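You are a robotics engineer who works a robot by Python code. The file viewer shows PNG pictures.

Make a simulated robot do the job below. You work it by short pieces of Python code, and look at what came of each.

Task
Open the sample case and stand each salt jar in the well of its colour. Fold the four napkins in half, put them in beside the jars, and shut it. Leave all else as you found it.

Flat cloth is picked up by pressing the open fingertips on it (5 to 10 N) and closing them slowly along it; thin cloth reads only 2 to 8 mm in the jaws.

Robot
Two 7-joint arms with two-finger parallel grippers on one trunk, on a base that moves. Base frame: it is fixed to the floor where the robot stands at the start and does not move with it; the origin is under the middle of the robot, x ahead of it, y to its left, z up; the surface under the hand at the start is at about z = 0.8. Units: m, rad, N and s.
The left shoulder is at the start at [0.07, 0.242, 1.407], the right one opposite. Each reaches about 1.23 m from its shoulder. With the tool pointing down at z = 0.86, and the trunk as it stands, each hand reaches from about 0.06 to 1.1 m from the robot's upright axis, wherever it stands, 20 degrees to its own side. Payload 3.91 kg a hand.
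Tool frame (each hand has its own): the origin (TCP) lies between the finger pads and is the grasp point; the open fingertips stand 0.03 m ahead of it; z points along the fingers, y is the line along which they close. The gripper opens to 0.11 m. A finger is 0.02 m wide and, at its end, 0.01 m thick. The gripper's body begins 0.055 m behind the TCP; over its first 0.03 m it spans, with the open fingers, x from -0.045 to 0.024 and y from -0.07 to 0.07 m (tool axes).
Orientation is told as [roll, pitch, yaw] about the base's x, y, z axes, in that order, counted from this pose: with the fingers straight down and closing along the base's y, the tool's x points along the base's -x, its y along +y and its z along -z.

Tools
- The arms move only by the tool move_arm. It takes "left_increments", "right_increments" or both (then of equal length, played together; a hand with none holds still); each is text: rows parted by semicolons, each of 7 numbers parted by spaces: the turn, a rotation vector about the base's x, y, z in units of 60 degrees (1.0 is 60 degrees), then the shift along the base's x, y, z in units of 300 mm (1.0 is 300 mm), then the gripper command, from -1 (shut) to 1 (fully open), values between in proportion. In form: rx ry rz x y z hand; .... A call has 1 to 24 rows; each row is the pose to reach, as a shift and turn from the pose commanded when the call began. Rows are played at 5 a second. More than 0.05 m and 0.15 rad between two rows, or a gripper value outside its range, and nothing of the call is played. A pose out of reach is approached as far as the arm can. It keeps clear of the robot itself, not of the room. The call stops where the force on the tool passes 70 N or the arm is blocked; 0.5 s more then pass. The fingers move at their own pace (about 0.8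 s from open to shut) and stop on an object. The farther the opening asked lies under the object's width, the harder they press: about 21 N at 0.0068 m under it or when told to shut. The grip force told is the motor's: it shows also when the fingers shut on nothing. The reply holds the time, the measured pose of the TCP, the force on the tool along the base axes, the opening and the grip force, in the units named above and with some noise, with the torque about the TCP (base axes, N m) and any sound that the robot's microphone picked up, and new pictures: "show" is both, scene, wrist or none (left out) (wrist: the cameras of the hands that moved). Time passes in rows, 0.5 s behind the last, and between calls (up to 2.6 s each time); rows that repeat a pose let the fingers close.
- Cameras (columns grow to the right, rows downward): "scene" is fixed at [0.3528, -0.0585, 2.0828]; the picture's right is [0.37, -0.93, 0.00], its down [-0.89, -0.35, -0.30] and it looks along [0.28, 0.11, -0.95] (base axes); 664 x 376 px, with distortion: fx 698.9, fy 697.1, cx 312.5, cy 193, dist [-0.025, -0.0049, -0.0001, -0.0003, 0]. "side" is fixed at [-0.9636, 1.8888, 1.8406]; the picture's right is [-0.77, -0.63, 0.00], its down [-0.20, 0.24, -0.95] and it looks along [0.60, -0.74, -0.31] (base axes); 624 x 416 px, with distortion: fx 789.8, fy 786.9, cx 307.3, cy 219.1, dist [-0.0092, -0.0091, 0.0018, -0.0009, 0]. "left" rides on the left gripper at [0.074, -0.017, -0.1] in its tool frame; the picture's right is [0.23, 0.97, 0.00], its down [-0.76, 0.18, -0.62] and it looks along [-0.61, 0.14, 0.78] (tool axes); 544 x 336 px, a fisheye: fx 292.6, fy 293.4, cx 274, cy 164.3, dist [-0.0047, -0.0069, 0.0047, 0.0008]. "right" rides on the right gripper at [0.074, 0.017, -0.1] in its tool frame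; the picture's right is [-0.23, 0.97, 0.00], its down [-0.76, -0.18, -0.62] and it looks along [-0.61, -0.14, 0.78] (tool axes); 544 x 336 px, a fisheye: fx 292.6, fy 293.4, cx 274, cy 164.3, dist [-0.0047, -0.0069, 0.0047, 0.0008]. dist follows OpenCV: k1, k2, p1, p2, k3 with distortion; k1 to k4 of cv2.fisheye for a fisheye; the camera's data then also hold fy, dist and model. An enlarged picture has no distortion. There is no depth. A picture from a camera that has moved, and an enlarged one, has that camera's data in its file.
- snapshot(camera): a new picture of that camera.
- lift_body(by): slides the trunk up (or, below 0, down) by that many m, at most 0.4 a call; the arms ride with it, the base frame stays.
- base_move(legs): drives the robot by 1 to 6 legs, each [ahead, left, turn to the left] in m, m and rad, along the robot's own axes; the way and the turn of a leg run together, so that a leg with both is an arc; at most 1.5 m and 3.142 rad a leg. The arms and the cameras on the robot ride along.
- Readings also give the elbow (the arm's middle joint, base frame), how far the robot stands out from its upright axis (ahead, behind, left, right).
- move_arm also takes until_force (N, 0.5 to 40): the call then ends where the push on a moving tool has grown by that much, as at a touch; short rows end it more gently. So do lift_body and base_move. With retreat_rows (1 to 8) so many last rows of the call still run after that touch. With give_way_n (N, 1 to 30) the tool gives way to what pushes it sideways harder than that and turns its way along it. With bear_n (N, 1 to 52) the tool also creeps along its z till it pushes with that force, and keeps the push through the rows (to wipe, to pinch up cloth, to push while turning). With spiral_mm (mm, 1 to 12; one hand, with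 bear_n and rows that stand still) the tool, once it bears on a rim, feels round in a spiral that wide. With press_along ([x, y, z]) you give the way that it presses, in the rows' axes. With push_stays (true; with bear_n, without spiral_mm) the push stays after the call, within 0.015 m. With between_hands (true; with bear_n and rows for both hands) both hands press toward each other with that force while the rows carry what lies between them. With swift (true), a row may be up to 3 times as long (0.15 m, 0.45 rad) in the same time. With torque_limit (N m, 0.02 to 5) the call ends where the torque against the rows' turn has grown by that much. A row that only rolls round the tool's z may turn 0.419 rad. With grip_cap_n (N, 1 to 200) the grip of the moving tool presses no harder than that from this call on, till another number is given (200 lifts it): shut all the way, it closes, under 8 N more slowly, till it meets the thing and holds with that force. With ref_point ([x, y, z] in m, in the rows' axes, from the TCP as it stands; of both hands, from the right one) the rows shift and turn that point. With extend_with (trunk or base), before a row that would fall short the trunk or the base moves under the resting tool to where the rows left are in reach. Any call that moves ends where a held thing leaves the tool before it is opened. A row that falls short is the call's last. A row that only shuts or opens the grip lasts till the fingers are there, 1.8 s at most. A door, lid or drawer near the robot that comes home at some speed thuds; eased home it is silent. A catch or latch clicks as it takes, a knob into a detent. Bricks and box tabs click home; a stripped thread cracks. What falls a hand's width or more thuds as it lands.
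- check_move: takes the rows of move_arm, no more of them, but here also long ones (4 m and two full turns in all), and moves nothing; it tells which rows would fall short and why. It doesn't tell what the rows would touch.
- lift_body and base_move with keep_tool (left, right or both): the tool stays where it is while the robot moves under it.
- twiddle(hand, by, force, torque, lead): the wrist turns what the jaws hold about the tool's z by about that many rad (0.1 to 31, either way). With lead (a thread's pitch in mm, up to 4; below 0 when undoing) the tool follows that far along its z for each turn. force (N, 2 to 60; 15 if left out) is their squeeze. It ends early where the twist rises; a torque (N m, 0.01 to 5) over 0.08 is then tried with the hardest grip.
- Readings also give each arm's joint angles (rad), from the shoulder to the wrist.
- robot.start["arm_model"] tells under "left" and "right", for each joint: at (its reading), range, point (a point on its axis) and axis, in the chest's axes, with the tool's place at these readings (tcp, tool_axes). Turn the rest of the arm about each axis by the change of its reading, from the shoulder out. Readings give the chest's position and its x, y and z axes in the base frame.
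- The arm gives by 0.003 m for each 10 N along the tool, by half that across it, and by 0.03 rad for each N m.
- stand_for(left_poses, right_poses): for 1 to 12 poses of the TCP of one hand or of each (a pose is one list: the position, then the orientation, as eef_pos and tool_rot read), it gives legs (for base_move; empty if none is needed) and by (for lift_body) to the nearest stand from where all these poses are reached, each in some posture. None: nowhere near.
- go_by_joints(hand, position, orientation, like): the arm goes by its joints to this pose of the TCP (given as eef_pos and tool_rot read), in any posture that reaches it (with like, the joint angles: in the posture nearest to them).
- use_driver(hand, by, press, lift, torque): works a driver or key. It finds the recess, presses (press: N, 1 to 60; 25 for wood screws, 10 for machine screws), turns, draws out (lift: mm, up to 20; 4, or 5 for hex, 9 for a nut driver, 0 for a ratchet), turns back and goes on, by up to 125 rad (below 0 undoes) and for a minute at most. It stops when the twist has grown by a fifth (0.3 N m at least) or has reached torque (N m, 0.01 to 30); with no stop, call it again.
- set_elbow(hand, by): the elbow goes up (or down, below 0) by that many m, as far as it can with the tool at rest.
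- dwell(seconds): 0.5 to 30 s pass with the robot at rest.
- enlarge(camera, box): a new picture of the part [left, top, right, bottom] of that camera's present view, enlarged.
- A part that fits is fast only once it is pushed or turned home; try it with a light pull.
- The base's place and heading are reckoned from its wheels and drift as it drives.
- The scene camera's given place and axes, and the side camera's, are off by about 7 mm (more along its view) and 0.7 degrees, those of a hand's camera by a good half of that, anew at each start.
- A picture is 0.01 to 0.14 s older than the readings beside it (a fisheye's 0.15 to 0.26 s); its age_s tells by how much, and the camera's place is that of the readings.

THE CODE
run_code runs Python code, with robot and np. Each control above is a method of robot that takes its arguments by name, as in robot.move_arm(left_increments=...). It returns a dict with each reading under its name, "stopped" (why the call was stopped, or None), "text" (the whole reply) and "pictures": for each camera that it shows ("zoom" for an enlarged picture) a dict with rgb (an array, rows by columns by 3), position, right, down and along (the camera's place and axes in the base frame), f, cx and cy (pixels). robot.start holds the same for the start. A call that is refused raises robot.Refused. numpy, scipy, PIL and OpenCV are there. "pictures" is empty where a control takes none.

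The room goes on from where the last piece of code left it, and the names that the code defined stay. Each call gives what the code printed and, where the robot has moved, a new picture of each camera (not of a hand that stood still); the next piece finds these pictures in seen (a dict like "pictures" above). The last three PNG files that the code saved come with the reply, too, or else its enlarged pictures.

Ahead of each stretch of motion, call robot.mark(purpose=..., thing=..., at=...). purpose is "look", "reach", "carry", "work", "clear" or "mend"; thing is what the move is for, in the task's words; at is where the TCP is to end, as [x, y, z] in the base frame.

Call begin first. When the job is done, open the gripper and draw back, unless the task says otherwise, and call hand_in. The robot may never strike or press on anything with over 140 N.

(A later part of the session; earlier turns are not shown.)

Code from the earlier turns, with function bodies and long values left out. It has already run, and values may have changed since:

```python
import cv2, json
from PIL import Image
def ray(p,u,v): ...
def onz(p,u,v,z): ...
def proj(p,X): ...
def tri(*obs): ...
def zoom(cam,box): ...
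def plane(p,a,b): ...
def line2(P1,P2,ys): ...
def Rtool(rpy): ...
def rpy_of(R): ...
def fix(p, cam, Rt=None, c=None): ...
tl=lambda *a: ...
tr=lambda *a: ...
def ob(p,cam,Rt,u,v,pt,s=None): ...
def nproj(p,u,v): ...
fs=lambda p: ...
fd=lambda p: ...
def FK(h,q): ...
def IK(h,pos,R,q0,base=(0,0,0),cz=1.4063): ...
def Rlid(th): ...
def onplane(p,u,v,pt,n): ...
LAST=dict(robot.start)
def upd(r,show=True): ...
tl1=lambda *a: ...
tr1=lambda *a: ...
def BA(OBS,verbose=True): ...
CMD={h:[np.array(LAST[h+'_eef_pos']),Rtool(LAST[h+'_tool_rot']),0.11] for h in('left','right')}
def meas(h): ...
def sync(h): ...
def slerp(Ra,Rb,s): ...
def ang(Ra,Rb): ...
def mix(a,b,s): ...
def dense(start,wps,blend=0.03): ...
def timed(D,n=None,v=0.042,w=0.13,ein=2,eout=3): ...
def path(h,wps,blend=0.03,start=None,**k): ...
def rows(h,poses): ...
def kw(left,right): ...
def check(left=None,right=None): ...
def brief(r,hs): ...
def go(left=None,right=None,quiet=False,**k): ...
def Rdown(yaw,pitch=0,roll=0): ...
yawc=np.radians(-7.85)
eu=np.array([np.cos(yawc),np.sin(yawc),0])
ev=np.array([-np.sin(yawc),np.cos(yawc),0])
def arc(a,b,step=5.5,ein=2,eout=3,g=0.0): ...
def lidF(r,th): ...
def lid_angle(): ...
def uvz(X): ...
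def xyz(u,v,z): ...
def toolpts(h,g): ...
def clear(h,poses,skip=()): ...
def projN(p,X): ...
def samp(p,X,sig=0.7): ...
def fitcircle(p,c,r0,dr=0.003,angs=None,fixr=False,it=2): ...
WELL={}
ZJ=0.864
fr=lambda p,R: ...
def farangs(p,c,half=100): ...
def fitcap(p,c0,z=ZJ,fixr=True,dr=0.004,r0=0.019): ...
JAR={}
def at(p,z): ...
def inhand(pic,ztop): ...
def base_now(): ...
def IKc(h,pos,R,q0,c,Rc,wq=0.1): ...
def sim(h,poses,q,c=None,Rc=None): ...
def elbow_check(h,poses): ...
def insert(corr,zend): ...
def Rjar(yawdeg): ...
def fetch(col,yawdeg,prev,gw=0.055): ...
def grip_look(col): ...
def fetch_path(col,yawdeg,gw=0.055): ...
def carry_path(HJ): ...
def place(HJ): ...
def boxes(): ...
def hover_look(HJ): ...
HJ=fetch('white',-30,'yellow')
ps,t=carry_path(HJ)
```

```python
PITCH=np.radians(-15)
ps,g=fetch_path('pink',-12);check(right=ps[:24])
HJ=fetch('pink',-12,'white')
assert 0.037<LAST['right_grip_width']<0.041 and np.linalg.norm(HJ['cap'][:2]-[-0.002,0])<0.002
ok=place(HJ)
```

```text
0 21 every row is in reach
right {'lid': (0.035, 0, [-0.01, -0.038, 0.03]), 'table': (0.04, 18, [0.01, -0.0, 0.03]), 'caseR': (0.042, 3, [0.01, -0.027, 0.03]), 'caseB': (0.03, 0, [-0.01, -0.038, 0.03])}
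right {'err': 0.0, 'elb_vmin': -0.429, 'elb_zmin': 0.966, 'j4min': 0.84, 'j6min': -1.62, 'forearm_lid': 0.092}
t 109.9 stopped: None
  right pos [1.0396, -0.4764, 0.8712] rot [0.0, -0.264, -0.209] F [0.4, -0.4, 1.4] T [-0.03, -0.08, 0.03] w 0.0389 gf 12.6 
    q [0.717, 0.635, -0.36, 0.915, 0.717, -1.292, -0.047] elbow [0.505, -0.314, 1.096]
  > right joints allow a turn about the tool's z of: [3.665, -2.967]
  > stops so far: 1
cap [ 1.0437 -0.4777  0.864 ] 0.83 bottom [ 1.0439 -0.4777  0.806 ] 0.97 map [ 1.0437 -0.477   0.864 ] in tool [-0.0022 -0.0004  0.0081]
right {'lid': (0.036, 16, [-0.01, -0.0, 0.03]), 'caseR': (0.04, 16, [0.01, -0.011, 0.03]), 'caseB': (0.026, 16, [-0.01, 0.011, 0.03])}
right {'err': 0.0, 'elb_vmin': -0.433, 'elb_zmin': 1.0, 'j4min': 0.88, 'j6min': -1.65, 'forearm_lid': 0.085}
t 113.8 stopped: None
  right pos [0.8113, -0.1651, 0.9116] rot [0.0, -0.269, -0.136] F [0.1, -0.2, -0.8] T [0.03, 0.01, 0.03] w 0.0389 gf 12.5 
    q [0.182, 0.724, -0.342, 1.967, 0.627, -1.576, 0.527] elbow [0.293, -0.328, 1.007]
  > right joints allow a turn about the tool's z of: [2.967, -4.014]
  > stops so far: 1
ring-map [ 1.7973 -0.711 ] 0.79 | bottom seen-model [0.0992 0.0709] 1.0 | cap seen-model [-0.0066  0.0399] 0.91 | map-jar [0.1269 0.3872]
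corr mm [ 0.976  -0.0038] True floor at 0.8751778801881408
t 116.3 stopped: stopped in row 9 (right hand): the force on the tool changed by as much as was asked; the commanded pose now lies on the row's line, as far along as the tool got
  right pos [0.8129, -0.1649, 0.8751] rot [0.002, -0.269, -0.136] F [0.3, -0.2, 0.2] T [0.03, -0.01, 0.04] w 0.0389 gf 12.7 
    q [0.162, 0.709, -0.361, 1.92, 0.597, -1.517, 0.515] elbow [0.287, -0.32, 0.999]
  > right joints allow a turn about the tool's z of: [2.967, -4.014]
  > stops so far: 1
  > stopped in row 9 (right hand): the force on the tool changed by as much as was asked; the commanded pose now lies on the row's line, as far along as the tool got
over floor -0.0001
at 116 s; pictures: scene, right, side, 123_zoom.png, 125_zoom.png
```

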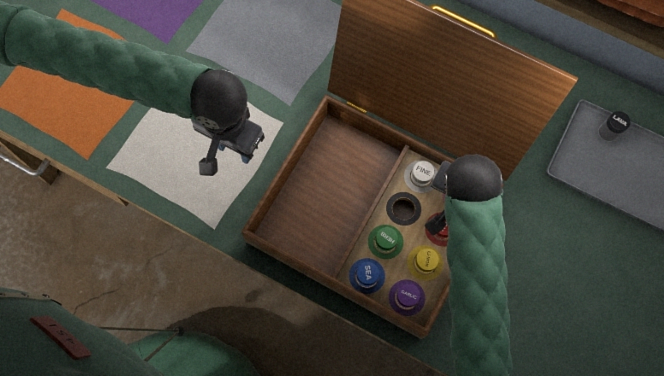

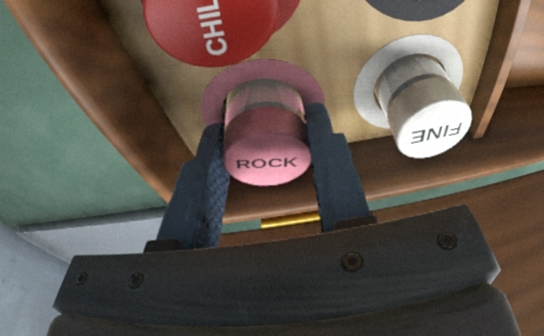

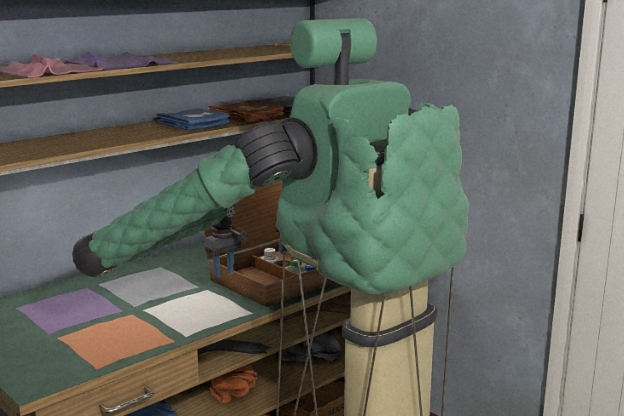

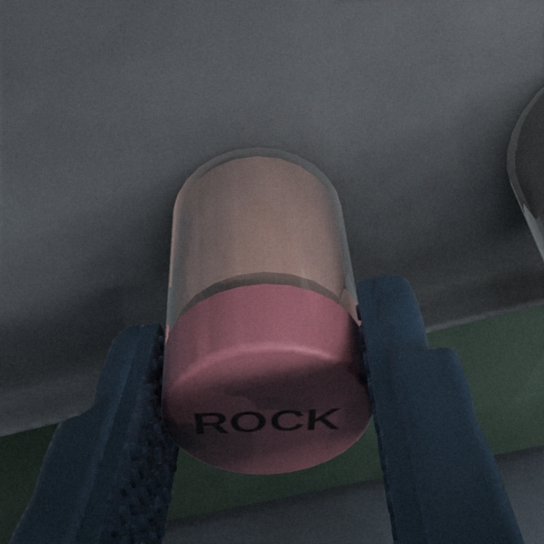

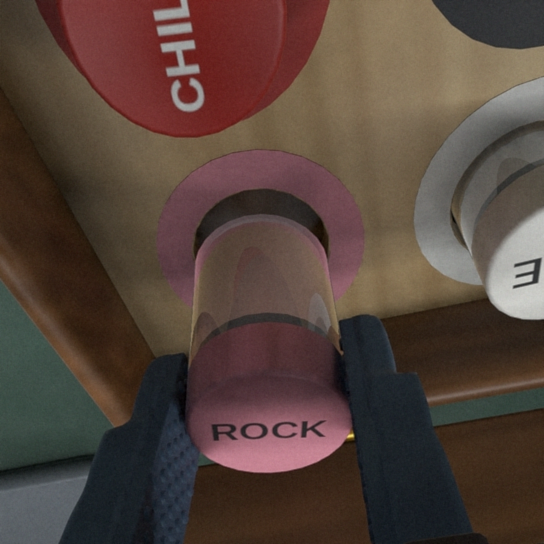

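```python
PITCH=np.radians(-15)
ps,g=fetch_path('black',-8);check(right=ps[:24])
HJ=fetch('black',-8,'pink')
assert 0.037<LAST['right_grip_width']<0.041 and np.linalg.norm(HJ['cap'][:2]-[-0.002,0])<0.002
ok=place(HJ)
```

```text
0 18 every row is in reach
right {'lid': (0.037, 0, [-0.01, -0.038, 0.03]), 'table': (0.04, 15, [0.01, -0.0, 0.03]), 'caseR': (0.022, 0, [0.01, -0.038, 0.03]), 'caseB': (0.033, 0, [-0.01, -0.038, 0.03])}
right {'err': 0.0, 'elb_vmin': -0.436, 'elb_zmin': 0.996, 'j4min': 0.97, 'j6min': -1.61, 'forearm_lid': 0.066}
t 122.0 stopped: None
  right pos [1.0519, -0.3999, 0.8711] rot [-0.002, -0.258, -0.14] F [0.1, -0.3, 1.3] T [0.02, 0.0, 0.02] w 0.0389 gf 12.7 
    q [0.688, 0.607, -0.403, 1.031, 0.709, -1.332, 0.007] elbow [0.502, -0.299, 1.079]
  > right joints allow a turn about the tool's z of: [3.84, -3.142]
  > stops so far: 1
cap [ 1.0557 -0.4009  0.864 ] 0.97 bottom [ 1.0564 -0.4011  0.806 ] 0.97 map [ 1.0568 -0.4004  0.864 ] in tool [-0.002  -0.0004  0.0079]
right {'lid': (0.045, 7, [-0.045, 0.07, -0.055])}
right {'err': 0.0, 'elb_vmin': -0.44, 'elb_zmin': 0.979, 'j4min': 1.0, 'j6min': -1.72, 'forearm_lid': 0.069}
t 126.7 stopped: None
  right pos [0.7512, -0.0757, 0.9124] rot [0.0, -0.258, -0.14] F [0.2, -0.1, -0.7] T [0.02, 0.02, 0.02] w 0.0389 gf 11.9 
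    q [0.122, 0.686, -0.421, 2.131, 0.536, -1.655, 0.674] elbow [0.272, -0.307, 0.986]
  > right joints allow a turn about the tool's z of: [2.618, -4.189]
  > stops so far: 1
ring-map [ 1.5722 -1.3897] 1.0 | bottom seen-model [ 0.6638 -0.259 ] 0.53 | cap seen-model [ 0.3269 -0.0881] 0.86 | map-jar [0.8628 0.4261]
corr mm [ 1.6489 -0.2688] True floor at 0.8751007084510476
t 129.2 stopped: stopped in row 9 (right hand): the force on the tool changed by as much as was asked; the commanded pose now lies on the row's line, as far along as the tool got
  right pos [0.7529, -0.0762, 0.875] rot [0.0, -0.258, -0.14] F [0.0, -0.2, -0.6] T [0.03, -0.01, 0.04] w 0.0389 gf 12.4 
    q [0.098, 0.675, -0.44, 2.079, 0.503, -1.59, 0.66] elbow [0.263, -0.301, 0.98]
  > right joints allow a turn about the tool's z of: [2.618, -4.189]
  > stops so far: 1
  > stopped in row 9 (right hand): the force on the tool changed by as much as was asked; the commanded pose now lies on the row's line, as far along as the tool got
over floor -0.0001
at 129 s; pictures: scene, right, side, 130_zoom.png, 132_zoom.png
```

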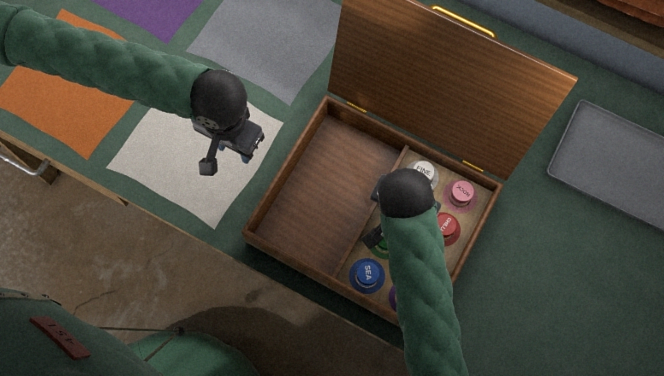

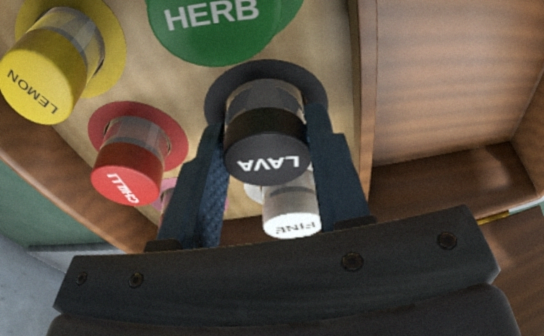

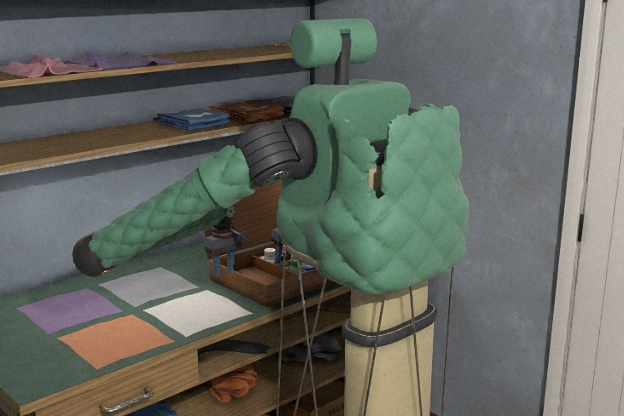

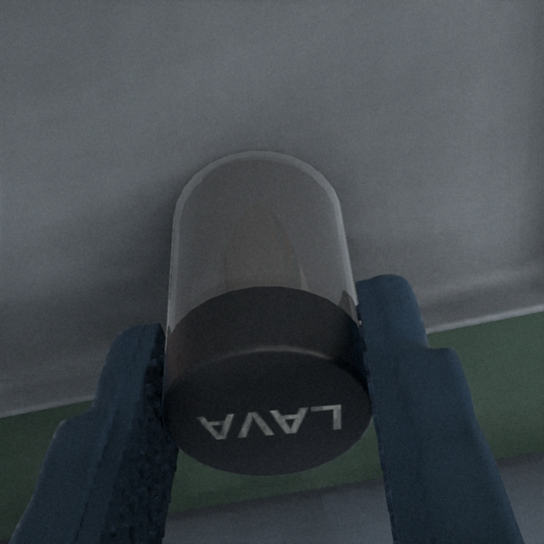

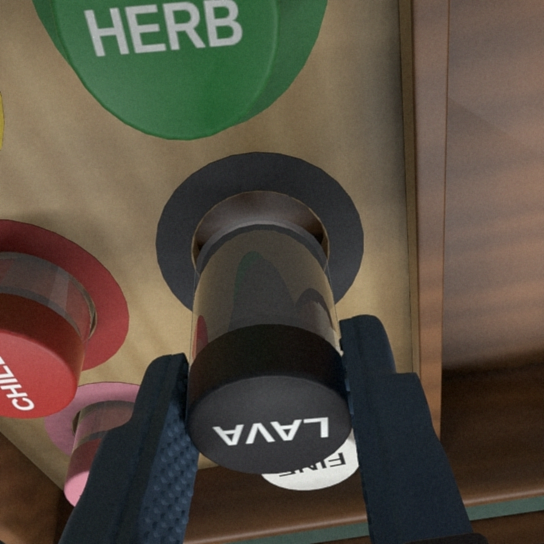

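```python
p0,R0_,_=CMD['right']
for yaw,pit,pos in ((65,-28,(-.19,-.29,1.0)),(65,-28,(-.19,-.29,0.97)),(55,-30,(-.21,-.28,0.98))):
    Rk=Rdown(np.radians(yaw),pitch=np.radians(pit));pk=xyz(*pos)
    ps=[[p0,R0_,0.053]]+path('right',[(at(p0,0.945),R0_,0.053),(pk,Rk,0.11)],start=[p0,R0_,0.053],blend=0.03)
    clear('right',ps[2:]);elbow_check('right',ps);check(right=ps);clear('right',ps[-1:])
    print(uvz(pk+Rk@np.array([0,0,.03])),max(uvz(pk+Rk@t[:3])[1] for t in toolpts('right',.11)))
```

```text
right {}
right {'err': 0.0, 'elb_vmin': -0.513, 'elb_zmin': 0.978, 'j4min': 2.0, 'j6min': -1.66, 'forearm_lid': 0.146}
0 15 every row is in reach
right {}
[-0.1858 -0.2765  0.9735] -0.2486435035195513
right {'caseR': (0.047, 4, [0.01, -0.048, 0.03])}
right {'err': 0.0, 'elb_vmin': -0.514, 'elb_zmin': 0.978, 'j4min': 1.98, 'j6min': -1.66, 'forearm_lid': 0.146}
0 15 every row is in reach
right {}
[-0.1858 -0.2765  0.9435] -0.2486435035195513
right {}
right {'err': 0.0, 'elb_vmin': -0.505, 'elb_zmin': 0.978, 'j4min': 2.05, 'j6min': -1.66, 'forearm_lid': 0.146}
0 14 every row is in reach
right {}
[-0.2032 -0.2667  0.954 ] -0.22882952776292106
at 129 s; pictures: scene, side
```

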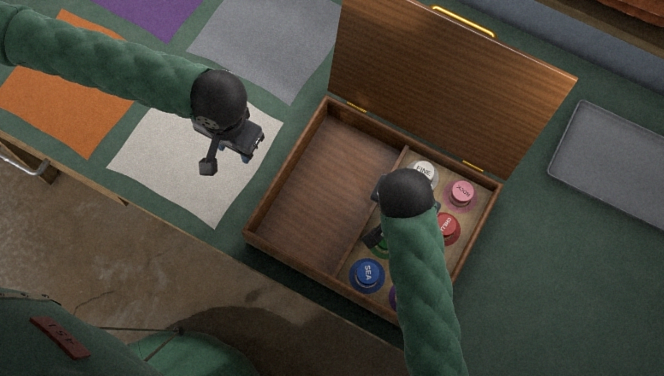

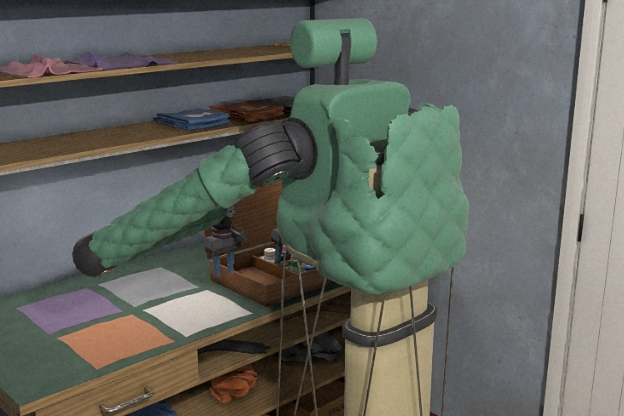

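```python
for yaw,pit,pos in ((50,-22,(-.15,-.275,0.98)),(45,-25,(-.15,-.275,0.97)),(40,-28,(-.17,-.275,0.97))):
    Rk=Rdown(np.radians(yaw),pitch=np.radians(pit));pk=xyz(*pos)
    ps=[[p0,R0_,0.053]]+path('right',[(at(p0,0.945),R0_,0.053),(pk,Rk,0.11)],start=[p0,R0_,0.053],blend=0.03)
    clear('right',ps[2:]);elbow_check('right',ps)
    print(max(uvz(pk+Rk@t[:3])[1] for t in toolpts('right',.11)))
fl=lambda p,R:fix(p,'left',R)
def topview(p,u0,u1,v0,v1,z=0.801,ppm=1500,grid=True):
    # picture with u up and v to the left, as the robot sees the table
    us=np.arange(u1,u0,-1/ppm);vs=np.arange(v1,v0,-1/ppm)
    X=xyz(0,0,z)+us[:,None,None]*eu+vs[None,:,None]*ev
    im=np.nan_to_num(samp(p,X,0.3)).clip(0,255).astype(np.uint8).copy()
    if grid:
        for u in np.arange(np.ceil(u0/.05)*.05,u1,.05):
            y=int(round((u1-u)*ppm));cv2.putText(im,'%.2f'%u,(2,y+4),0,.38,(0,255,255),1)
            for v in np.arange(np.ceil(v0/.05)*.05,v1,.05):
                x=int(round((v1-v)*ppm));cv2.drawMarker(im,(x,y),(255,0,0),0,5,1)
        for v in np.arange(np.ceil(v0/.05)*.05,v1,.05): cv2.putText(im,'%.2f'%v,(int((v1-v)*ppm)-13,11),0,.38,(0,255,255),1)
    return im
def save(n,im): Image.fromarray(im).save(n+'.png')
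Lw=robot.snapshot(camera='left')['pictures']['left'];p,R=meas('left')
Sn=zoom('scene',[90,50,300,240]);Sd=zoom('side',[0,240,270,400])
save('tv',np.hstack([topview(q,-.36,-.02,.18,.54,ppm=1200) for q in(fl(Lw,R),fs(Sn),fd(Sd))]))
save('edge',zoom('side',[140,280,260,345])['rgb'])
save('edge2',zoom('left',[200,0,460,220])['rgb'])
```

```text
right {}
right {'err': 0.0, 'elb_vmin': -0.509, 'elb_zmin': 0.978, 'j4min': 2.0, 'j6min': -1.66, 'forearm_lid': 0.146}
-0.2198690272448982
right {'caseR': (0.048, 3, [0.01, -0.048, 0.03])}
right {'err': 0.0, 'elb_vmin': -0.504, 'elb_zmin': 0.978, 'j4min': 2.0, 'j6min': -1.67, 'forearm_lid': 0.146}
-0.2178130305300677
right {'caseR': (0.048, 3, [0.01, -0.048, 0.03])}
right {'err': 0.0, 'elb_vmin': -0.503, 'elb_zmin': 0.978, 'j4min': 2.04, 'j6min': -1.66, 'forearm_lid': 0.146}
-0.2137211829671143
at 129 s; pictures: tv.png, edge.png, edge2.png
```

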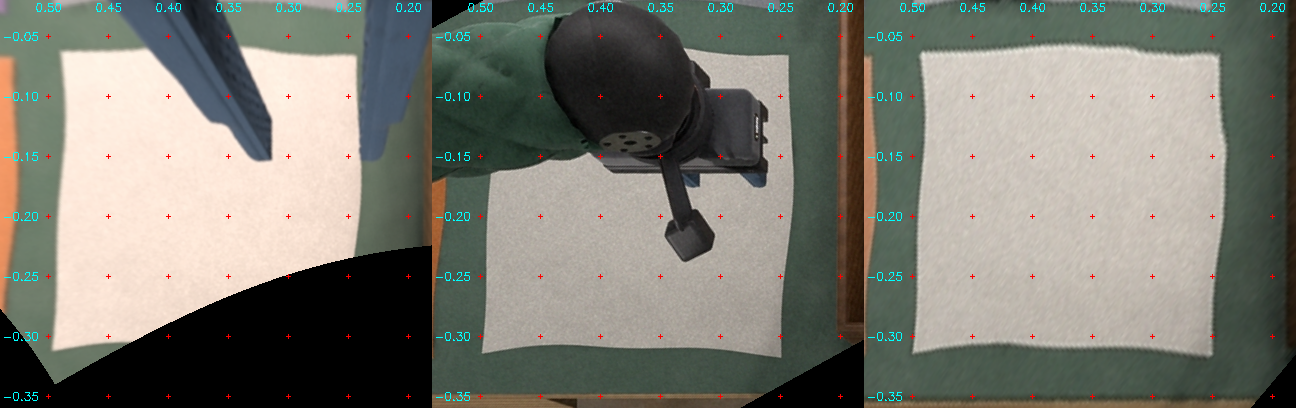

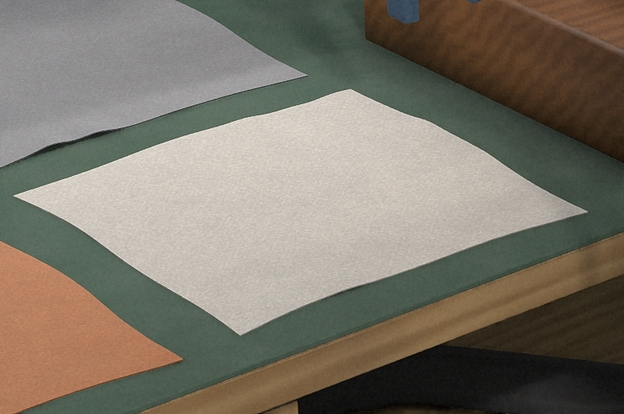

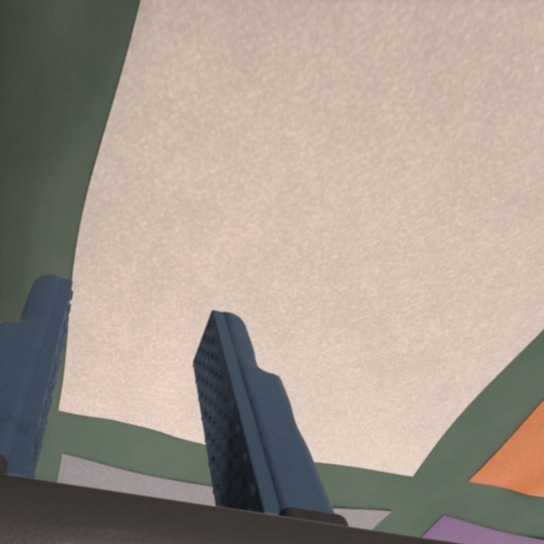

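```python
pk=xyz(-.15,-.30,0.97)
ps=[[p0,R0_,0.053]]+path('right',[(at(p0,0.948),R0_,0.053),(pk,R0_,0.07)],start=[p0,R0_,0.053],blend=0.03)
clear('right',ps[2:]);e=elbow_check('right',ps);assert e['elb_vmin']>-0.49
robot.mark(purpose='clear',thing='black salt jar',at=pk.tolist())
r=go(right=ps);assert not r['stopped']
def pinch(h,c,R,gw,shift,z,force=7):
    # c: TCP place with open fingers; shift: way of the TCP while shutting
    ws=[gw,gw,gw]+list(np.linspace(gw,0.014,max(3,int(round((gw-0.014)/0.005))+1))[1:])+[0.007,0.0,0.0]
    p0=CMD[h][0]
    ps=[[at(c,p0[2])+np.array(shift)*(1-w/gw),R,w] for w in ws]
    return go(**{h:ps},bear_n=force)
Rn=Rdown(yawc+np.radians(-1.0))
gw=0.04
c=xyz(-0.189,0.240+0.007+gw/2,0.835)
pl=path('left',[(c,Rn,gw)],v=0.03)
clear('left',pl);elbow_check('left',pl)
robot.mark(purpose='reach',thing='white napkin',at=c.tolist())
r=go(pl);assert not r['stopped']
r=pinch('left',c,Rn,gw,ev*gw/2,0.835)
save('a',zoom('left',[170,20,370,200])['rgb']);save('b',zoom('side',[140,260,260,345])['rgb']);save('c',zoom('scene',[90,50,300,240])['rgb'])
```

```text
right {}
right {'err': 0.0, 'elb_vmin': -0.465, 'elb_zmin': 0.978, 'j4min': 2.05, 'j6min': -1.69, 'forearm_lid': 0.146}
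t 132.1 stopped: None
  right pos [0.6917, -0.3251, 0.9697] rot [-0.003, -0.251, -0.138] F [-0.3, 0.1, 0.1] T [0.0, -0.04, 0.02] w 0.07 gf 0.1 
    q [-0.204, 1.021, 0.051, 2.077, 0.904, -1.445, 0.424] elbow [0.151, -0.425, 1.125]
  > right joints allow a turn about the tool's z of: [3.84, -3.665]
  > stops so far: 1
left {'table': (0.005, 5, [-0.01, -0.02, 0.03]), 'caseL': (0.02, 5, [-0.045, -0.07, -0.055])}
left {'err': 0.0, 'elb_vmin': 0.743, 'elb_zmin': 1.094, 'j4min': 1.94, 'j6min': -1.58, 'forearm_lid': 0.172}
t 133.6 stopped: None
  left pos [0.7306, 0.2412, 0.8352] rot [-0.003, 0.002, -0.159] F [-0.3, -0.2, -0.1] T [0.01, -0.04, -0.01] w 0.0399 gf 0.1 
    q [0.833, 0.585, -1.496, 1.963, 0.871, -1.487, 1.342] elbow [0.661, 0.738, 1.091]
  > left joints allow a turn about the tool's z of: [4.887, -2.618]
  > stops so far: 1
t 136.0 stopped: None
  left pos [0.7332, 0.2596, 0.8307] rot [-0.009, 0.0, -0.157] F [-0.1, -5.2, 7.0] T [-0.06, 0.0, 0.0] w 0.0 gf 14.7 
    q [0.822, 0.618, -1.491, 1.97, 0.867, -1.464, 1.319] elbow [0.653, 0.755, 1.094]
  > left joints allow a turn about the tool's z of: [4.887, -2.793]
  > stops so far: 1
at 136 s; pictures: scene, right, left, side, a.png, b.png, c.png
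```

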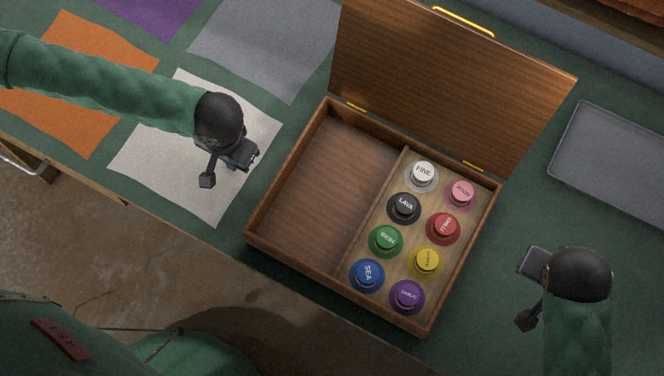

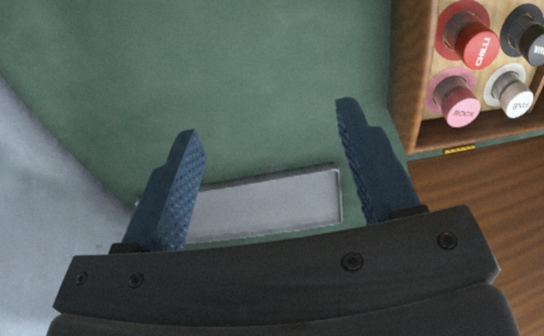

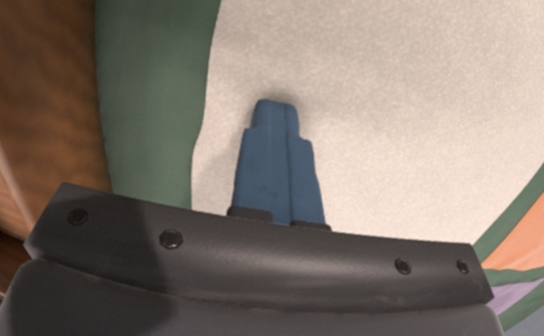

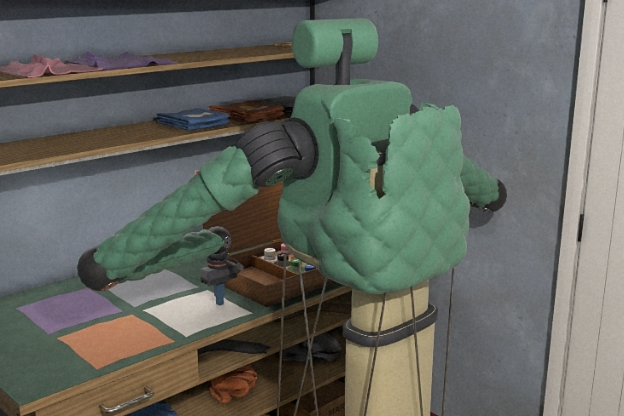

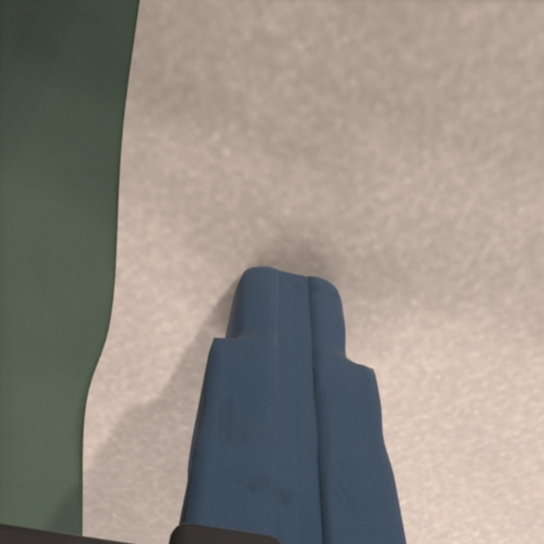

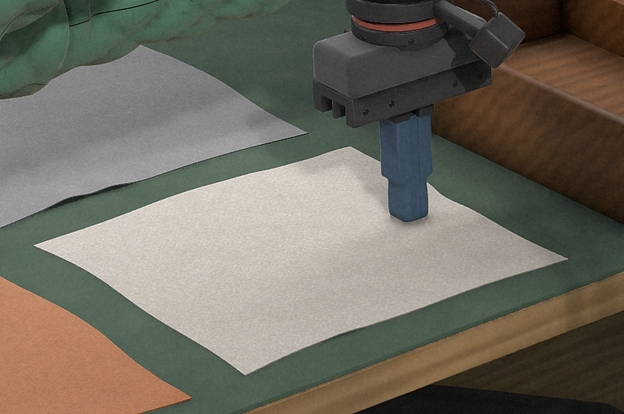

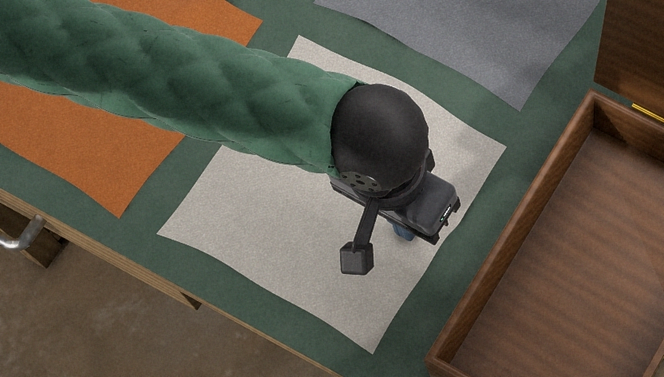

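```python
p,R=meas('left');print(uvz(p))
c=at(p,0.835);gw=0.05
robot.mark(purpose='mend',thing='white napkin',at=at(p,0.83).tolist())
r=go([[c,Rn,0.0],[c,Rn,0.025],[c,Rn,gw],[c,Rn,gw]],quiet=True)
r=go([[c,Rn,gw]]*6,bear_n=8)
save('a',zoom('left',[150,10,390,200])['rgb'])
p0=CMD['left'][0]
r=go([[p0,Rn,w] for w in (0.05,0.046,0.042,0.038,0.034,0.03,0.026)],bear_n=8)
save('b',zoom('left',[150,10,390,200])['rgb'])
save('c',zoom('side',[175,275,245,322])['rgb'])
```

```text
[-0.1888  0.2849  0.8307]
t 138.7 stopped: None
  left pos [0.7333, 0.2616, 0.8308] rot [0.002, -0.004, -0.154] F [-0.2, 0.0, 7.8] T [-0.15, 0.12, -0.03] w 0.0498 gf 0.0 
    q [0.822, 0.618, -1.491, 1.97, 0.862, -1.477, 1.326] elbow [0.653, 0.755, 1.094]
  > left joints allow a turn about the tool's z of: [4.887, -2.793]
  > stops so far: 1
t 141.6 stopped: None
  left pos [0.7328, 0.26, 0.8308] rot [-0.003, -0.002, -0.15] F [-0.1, -3.9, 7.0] T [-0.17, 0.01, 0.0] w 0.0254 gf 2.2 
    q [0.819, 0.618, -1.487, 1.97, 0.864, -1.473, 1.326] elbow [0.652, 0.755, 1.093]
  > left joints allow a turn about the tool's z of: [4.712, -2.793]
  > stops so far: 1
at 142 s; pictures: scene, left, side, a.png, b.png, c.png
```

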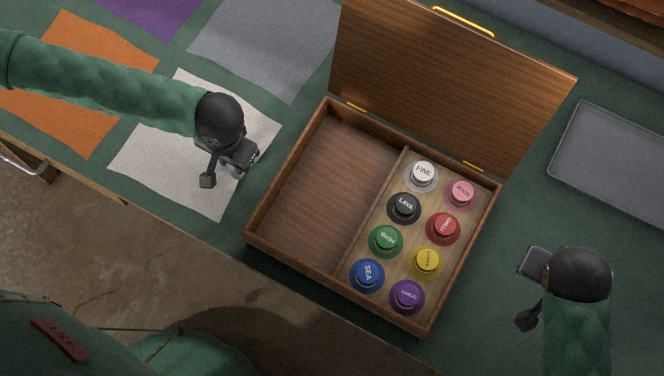

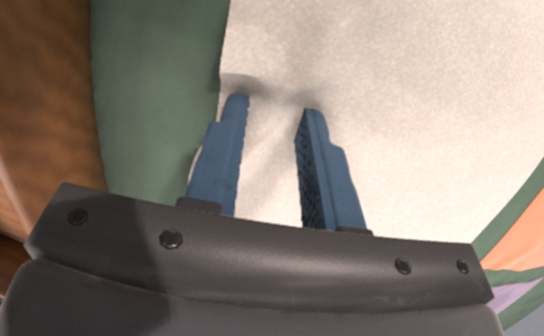

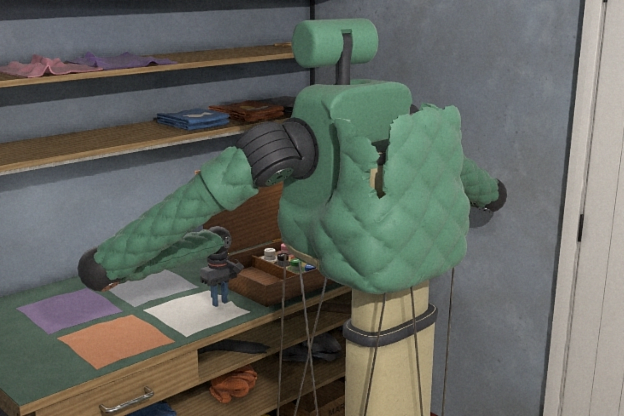

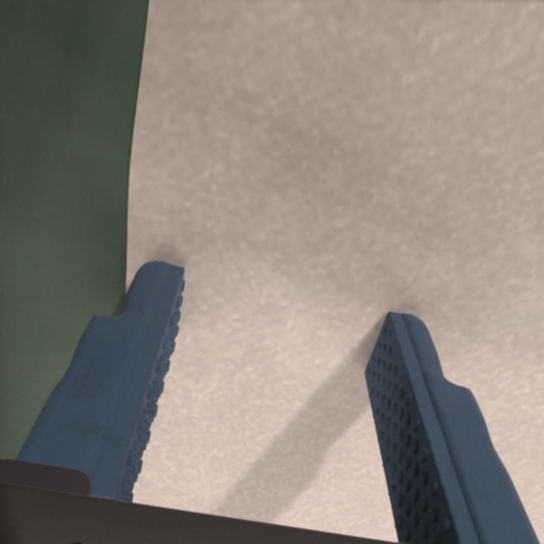

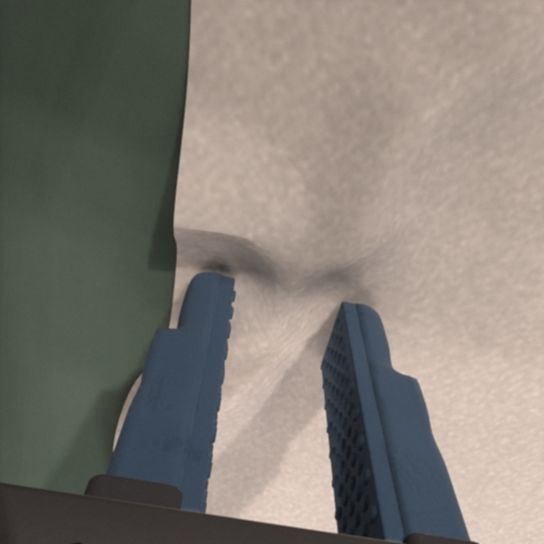

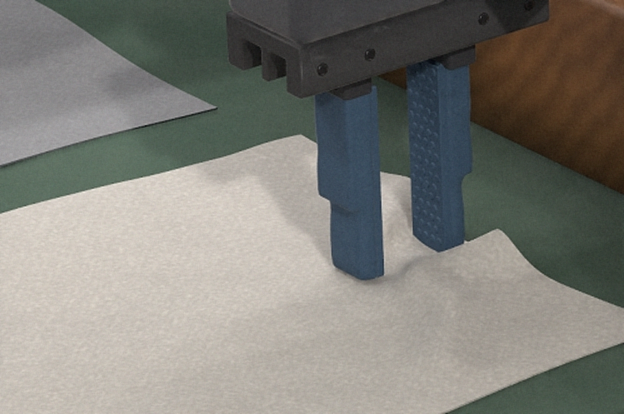

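```python
p0=CMD['left'][0]
r=go([[p0,Rn,w] for w in (0.022,0.018,0.014,0.008,0.0,0.0)],bear_n=8)
save('b',zoom('left',[150,10,390,200])['rgb'])
save('c',zoom('side',[175,275,245,322])['rgb'])
```

```text
t 148.2 stopped: None
  left pos [0.7329, 0.2601, 0.8308] rot [0.002, 0.005, -0.162] F [0.1, -4.1, 8.9] T [-0.19, 0.02, 0.0] w 0.0076 gf 4.3 
    q [0.819, 0.614, -1.485, 1.967, 0.869, -1.48, 1.312] elbow [0.653, 0.753, 1.093]
  > left joints allow a turn about the tool's z of: [4.712, -2.793]
  > stops so far: 1
at 148 s; pictures: scene, left, side, b.png, c.png
```

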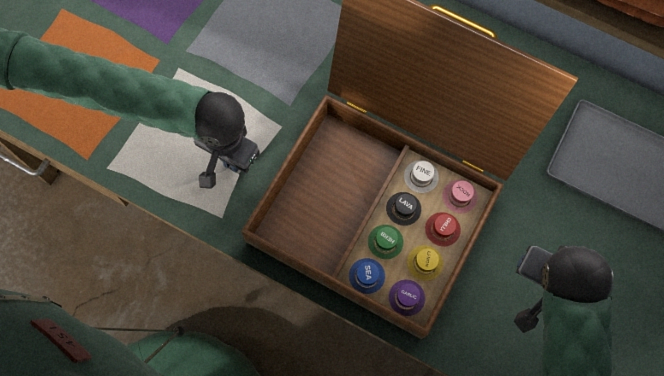

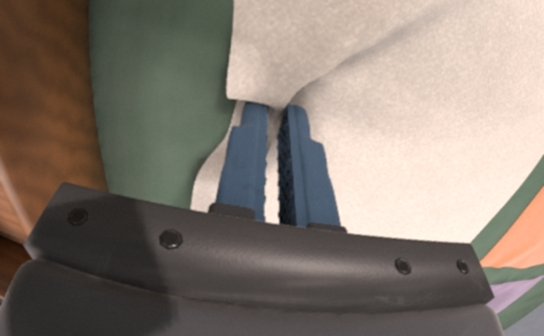

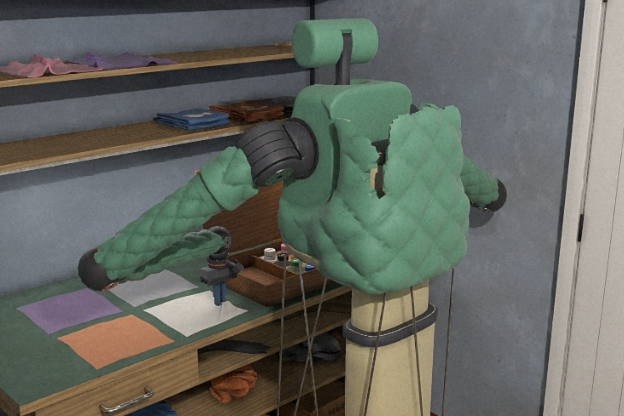

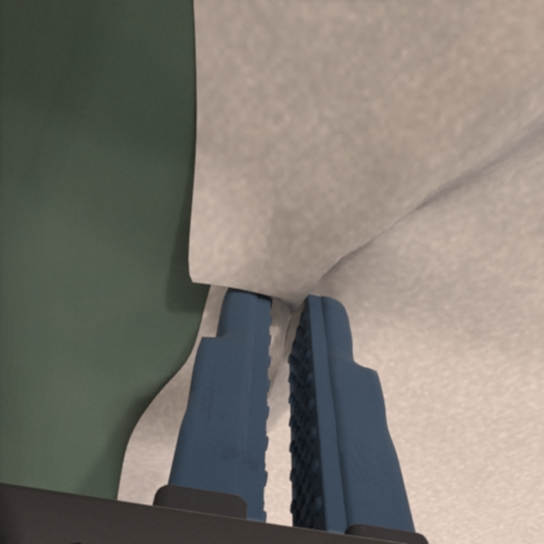

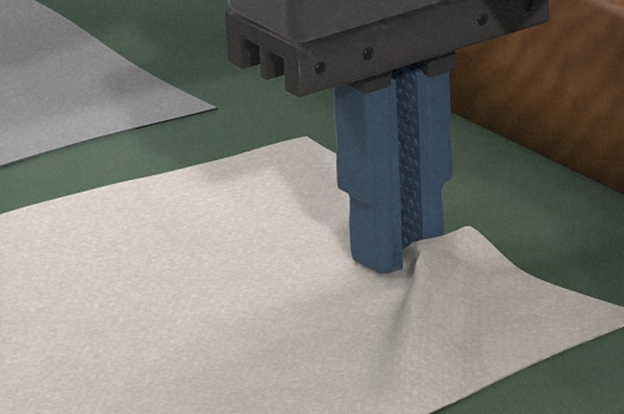

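```python
print(r['text'])
s=robot.snapshot(camera='left');print(s['text'])
save('b',zoom('left',[225,60,325,150])['rgb'])
```

```text
t: 148.2
left_eef_pos: [0.7329, 0.2601, 0.8308]
left_tool_rot: [0.002, 0.005, -0.162]
left_force: [0.1, -4.1, 8.9]
left_mean force: [-0.1, -4.17, 7.94]
left_ft_torque: [-0.19, 0.02, 0.0]
left_grip_width: 0.0076
left_grip_force: 4.3
left_joint angles: [0.819, 0.614, -1.485, 1.967, 0.869, -1.48, 1.312]
left_elbow: [0.653, 0.753, 1.093]
right_eef_pos: [0.6915, -0.3252, 0.9701]
right_tool_rot: [-0.004, -0.251, -0.138]
right_force: [-0.1, 0.0, 0.1]
right_mean force: [-0.03, 0.08, 0.12]
right_ft_torque: [0.0, -0.02, 0.02]
right_grip_width: 0.07
right_grip_force: 0.0
right_joint angles: [-0.202, 1.021, 0.049, 2.077, 0.904, -1.447, 0.426]
right_elbow: [0.152, -0.425, 1.125]
left joints allow a turn about the tool's z of: [4.712, -2.793]
trunk travel left (down, up): [-0.852, 0.088]
robot x, y, heading: [0.1854, 0.2812, -0.118]
stands out: [0.6, 0.27, 0.6, 0.8]
chest position: [0.1917, 0.2756, 1.4062]
chest axes: [[0.9932, -0.1167, -0.0058], [0.1167, 0.9932, 0.0029], [0.0054, -0.0036, 1.0]]
stops so far: 1
taken
at 148 s; pictures: b.png
```

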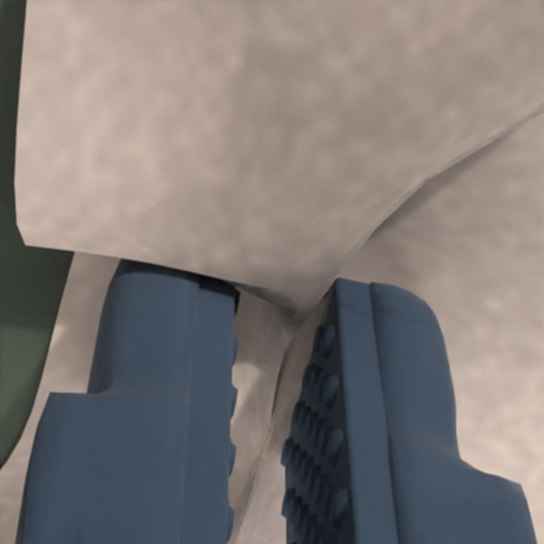

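```python
p0=CMD['left'][0]
r=go([[p0,Rn,0.0]]*2)
save('b',zoom('left',[225,60,325,150])['rgb'])
```

```text
t 148.7 stopped: None
  left pos [0.7327, 0.2603, 0.8309] rot [0.0, -0.002, -0.154] F [0.1, -4.2, 6.9] T [-0.17, 0.03, 0.01] w 0.0076 gf 4.0 
    q [0.817, 0.616, -1.485, 1.972, 0.86, -1.478, 1.323] elbow [0.652, 0.754, 1.092]
  > left joints allow a turn about the tool's z of: [4.887, -2.793]
  > stops so far: 1
at 149 s; pictures: scene, side, b.png
```

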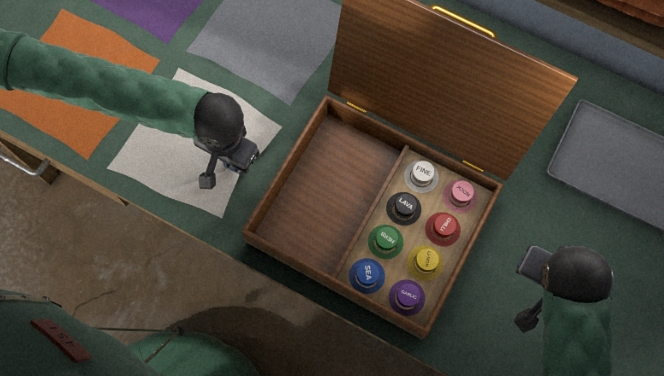

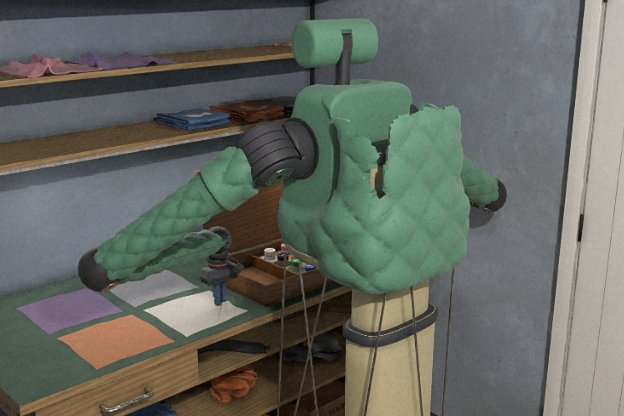

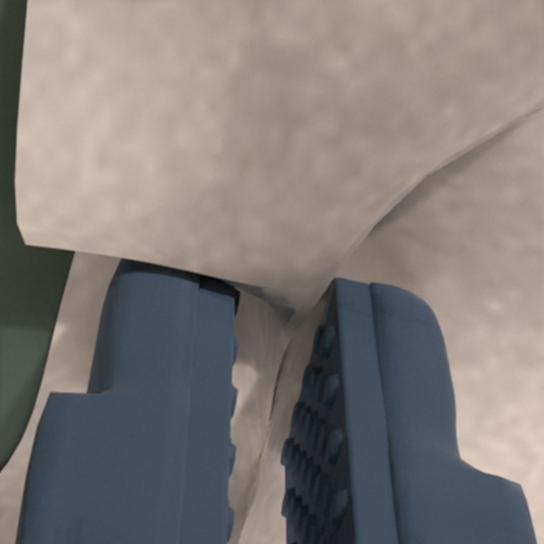

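```python
p0=CMD['left'][0].copy();a=uvz(p0);print(a)
robot.mark(purpose='work',thing='white napkin',at=xyz(a[0],0.46,0.84).tolist())
pl=path('left',[(xyz(a[0],a[1]+0.012,0.865),Rn,0.0)],v=0.012)
r=go(pl,grip_cap_n=200)
save('b',zoom('left',[150,10,390,200])['rgb'])
save('c',zoom('side',[140,260,260,345])['rgb'])
```

```text
[-0.1891  0.2854  0.8308]
t 150.3 stopped: None
  left pos [0.7345, 0.2739, 0.8618] rot [0.004, 0.0, -0.154] F [0.2, -0.2, -0.3] T [0.01, 0.02, -0.03] w 0.002 gf 18.1 
    q [0.836, 0.649, -1.461, 2.025, 0.894, -1.517, 1.325] elbow [0.653, 0.769, 1.106]
  > left joints allow a turn about the tool's z of: [4.712, -2.443]
  > stops so far: 1
at 150 s; pictures: scene, left, side, b.png, c.png
```

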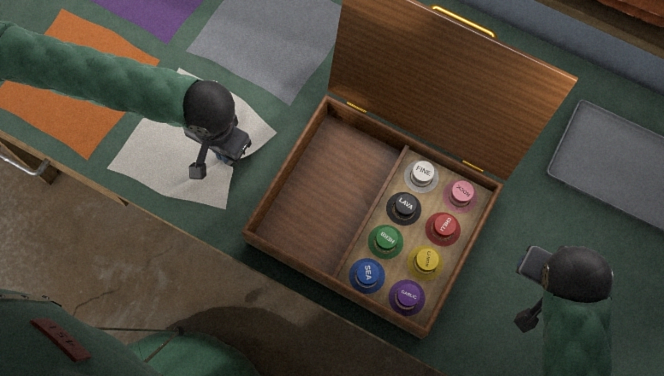

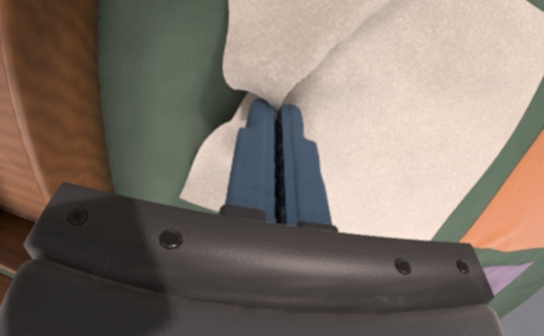

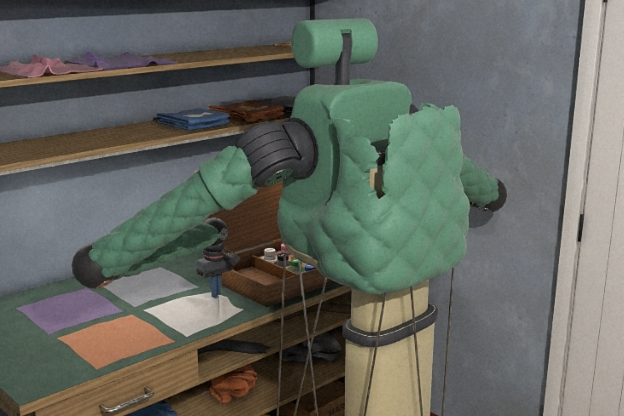

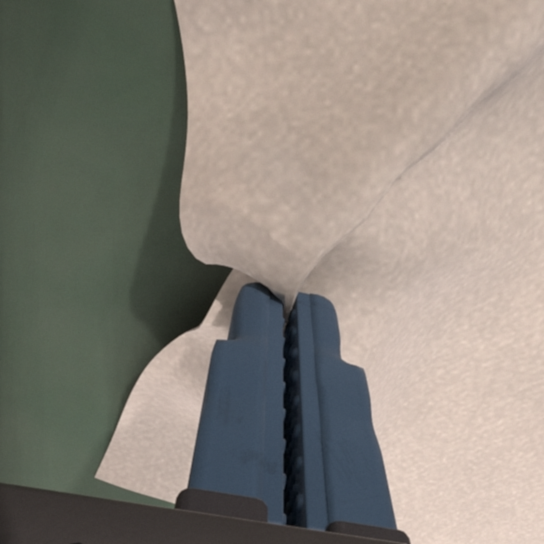

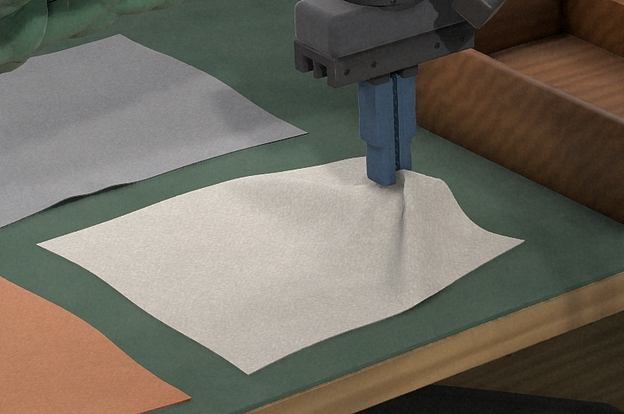

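```python
a=uvz(CMD['left'][0])
e1=xyz(a[0],0.252,0.834)
pl=path('left',[(xyz(a[0],0.27,0.848),Rn,0.0),(e1,Rn,0.0)],v=0.015,blend=0.01)
pl+=[[e1,Rn,0.03]]
up=xyz(-0.10,0.36,0.93)
pl+=path('left',[(at(e1,0.875),Rn,0.035),(up,Rn,0.04)],start=pl[-1],v=0.035)
clear('left',pl)
robot.mark(purpose='mend',thing='white napkin',at=up.tolist())
r=go(pl)
def views(u0,u1,v0,v1,z=0.801,ppm=1200,hands=('left',)):
    out=[]
    for cam,f in(('scene',fs),('side',fd)):
        base=seen[cam] if cam in seen else robot.start['pictures'][cam]
        uv=projN(f(base),np.array([xyz(u,v,z) for u in(u0,u1) for v in(v0,v1)]));hh,ww=base['rgb'].shape[:2]
        box=[int(max(0,uv[:,0].min())),int(max(0,uv[:,1].min())),int(min(ww,uv[:,0].max())),int(min(hh,uv[:,1].max()))]
        out.append(topview(f(zoom(cam,box)),u0,u1,v0,v1,z,ppm))
    for h in hands:
        out.append(topview(fix(robot.snapshot(camera=h)['pictures'][h],h,meas(h)[1]),u0,u1,v0,v1,z,ppm))
    return np.hstack(out)
save('tv',views(-.36,-.02,.18,.54))
save('c',zoom('side',[140,260,260,345])['rgb'])
```

```text
left {'table': (0.004, 7, [-0.01, -0.015, 0.03]), 'caseL': (0.015, 6, [-0.045, -0.07, -0.055])}
t 154.2 stopped: None
  left pos [0.832, 0.3235, 0.9261] rot [0.009, 0.003, -0.148] F [0.3, -0.3, -0.3] T [0.02, 0.04, 0.0] w 0.0389 gf 0.0 
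    q [0.937, 0.719, -1.372, 1.96, 1.045, -1.539, 1.169] elbow [0.67, 0.799, 1.158]
  > left joints allow a turn about the tool's z of: [4.363, -2.269]
  > stops so far: 1
at 154 s; pictures: scene, left, side, tv.png, c.png
```

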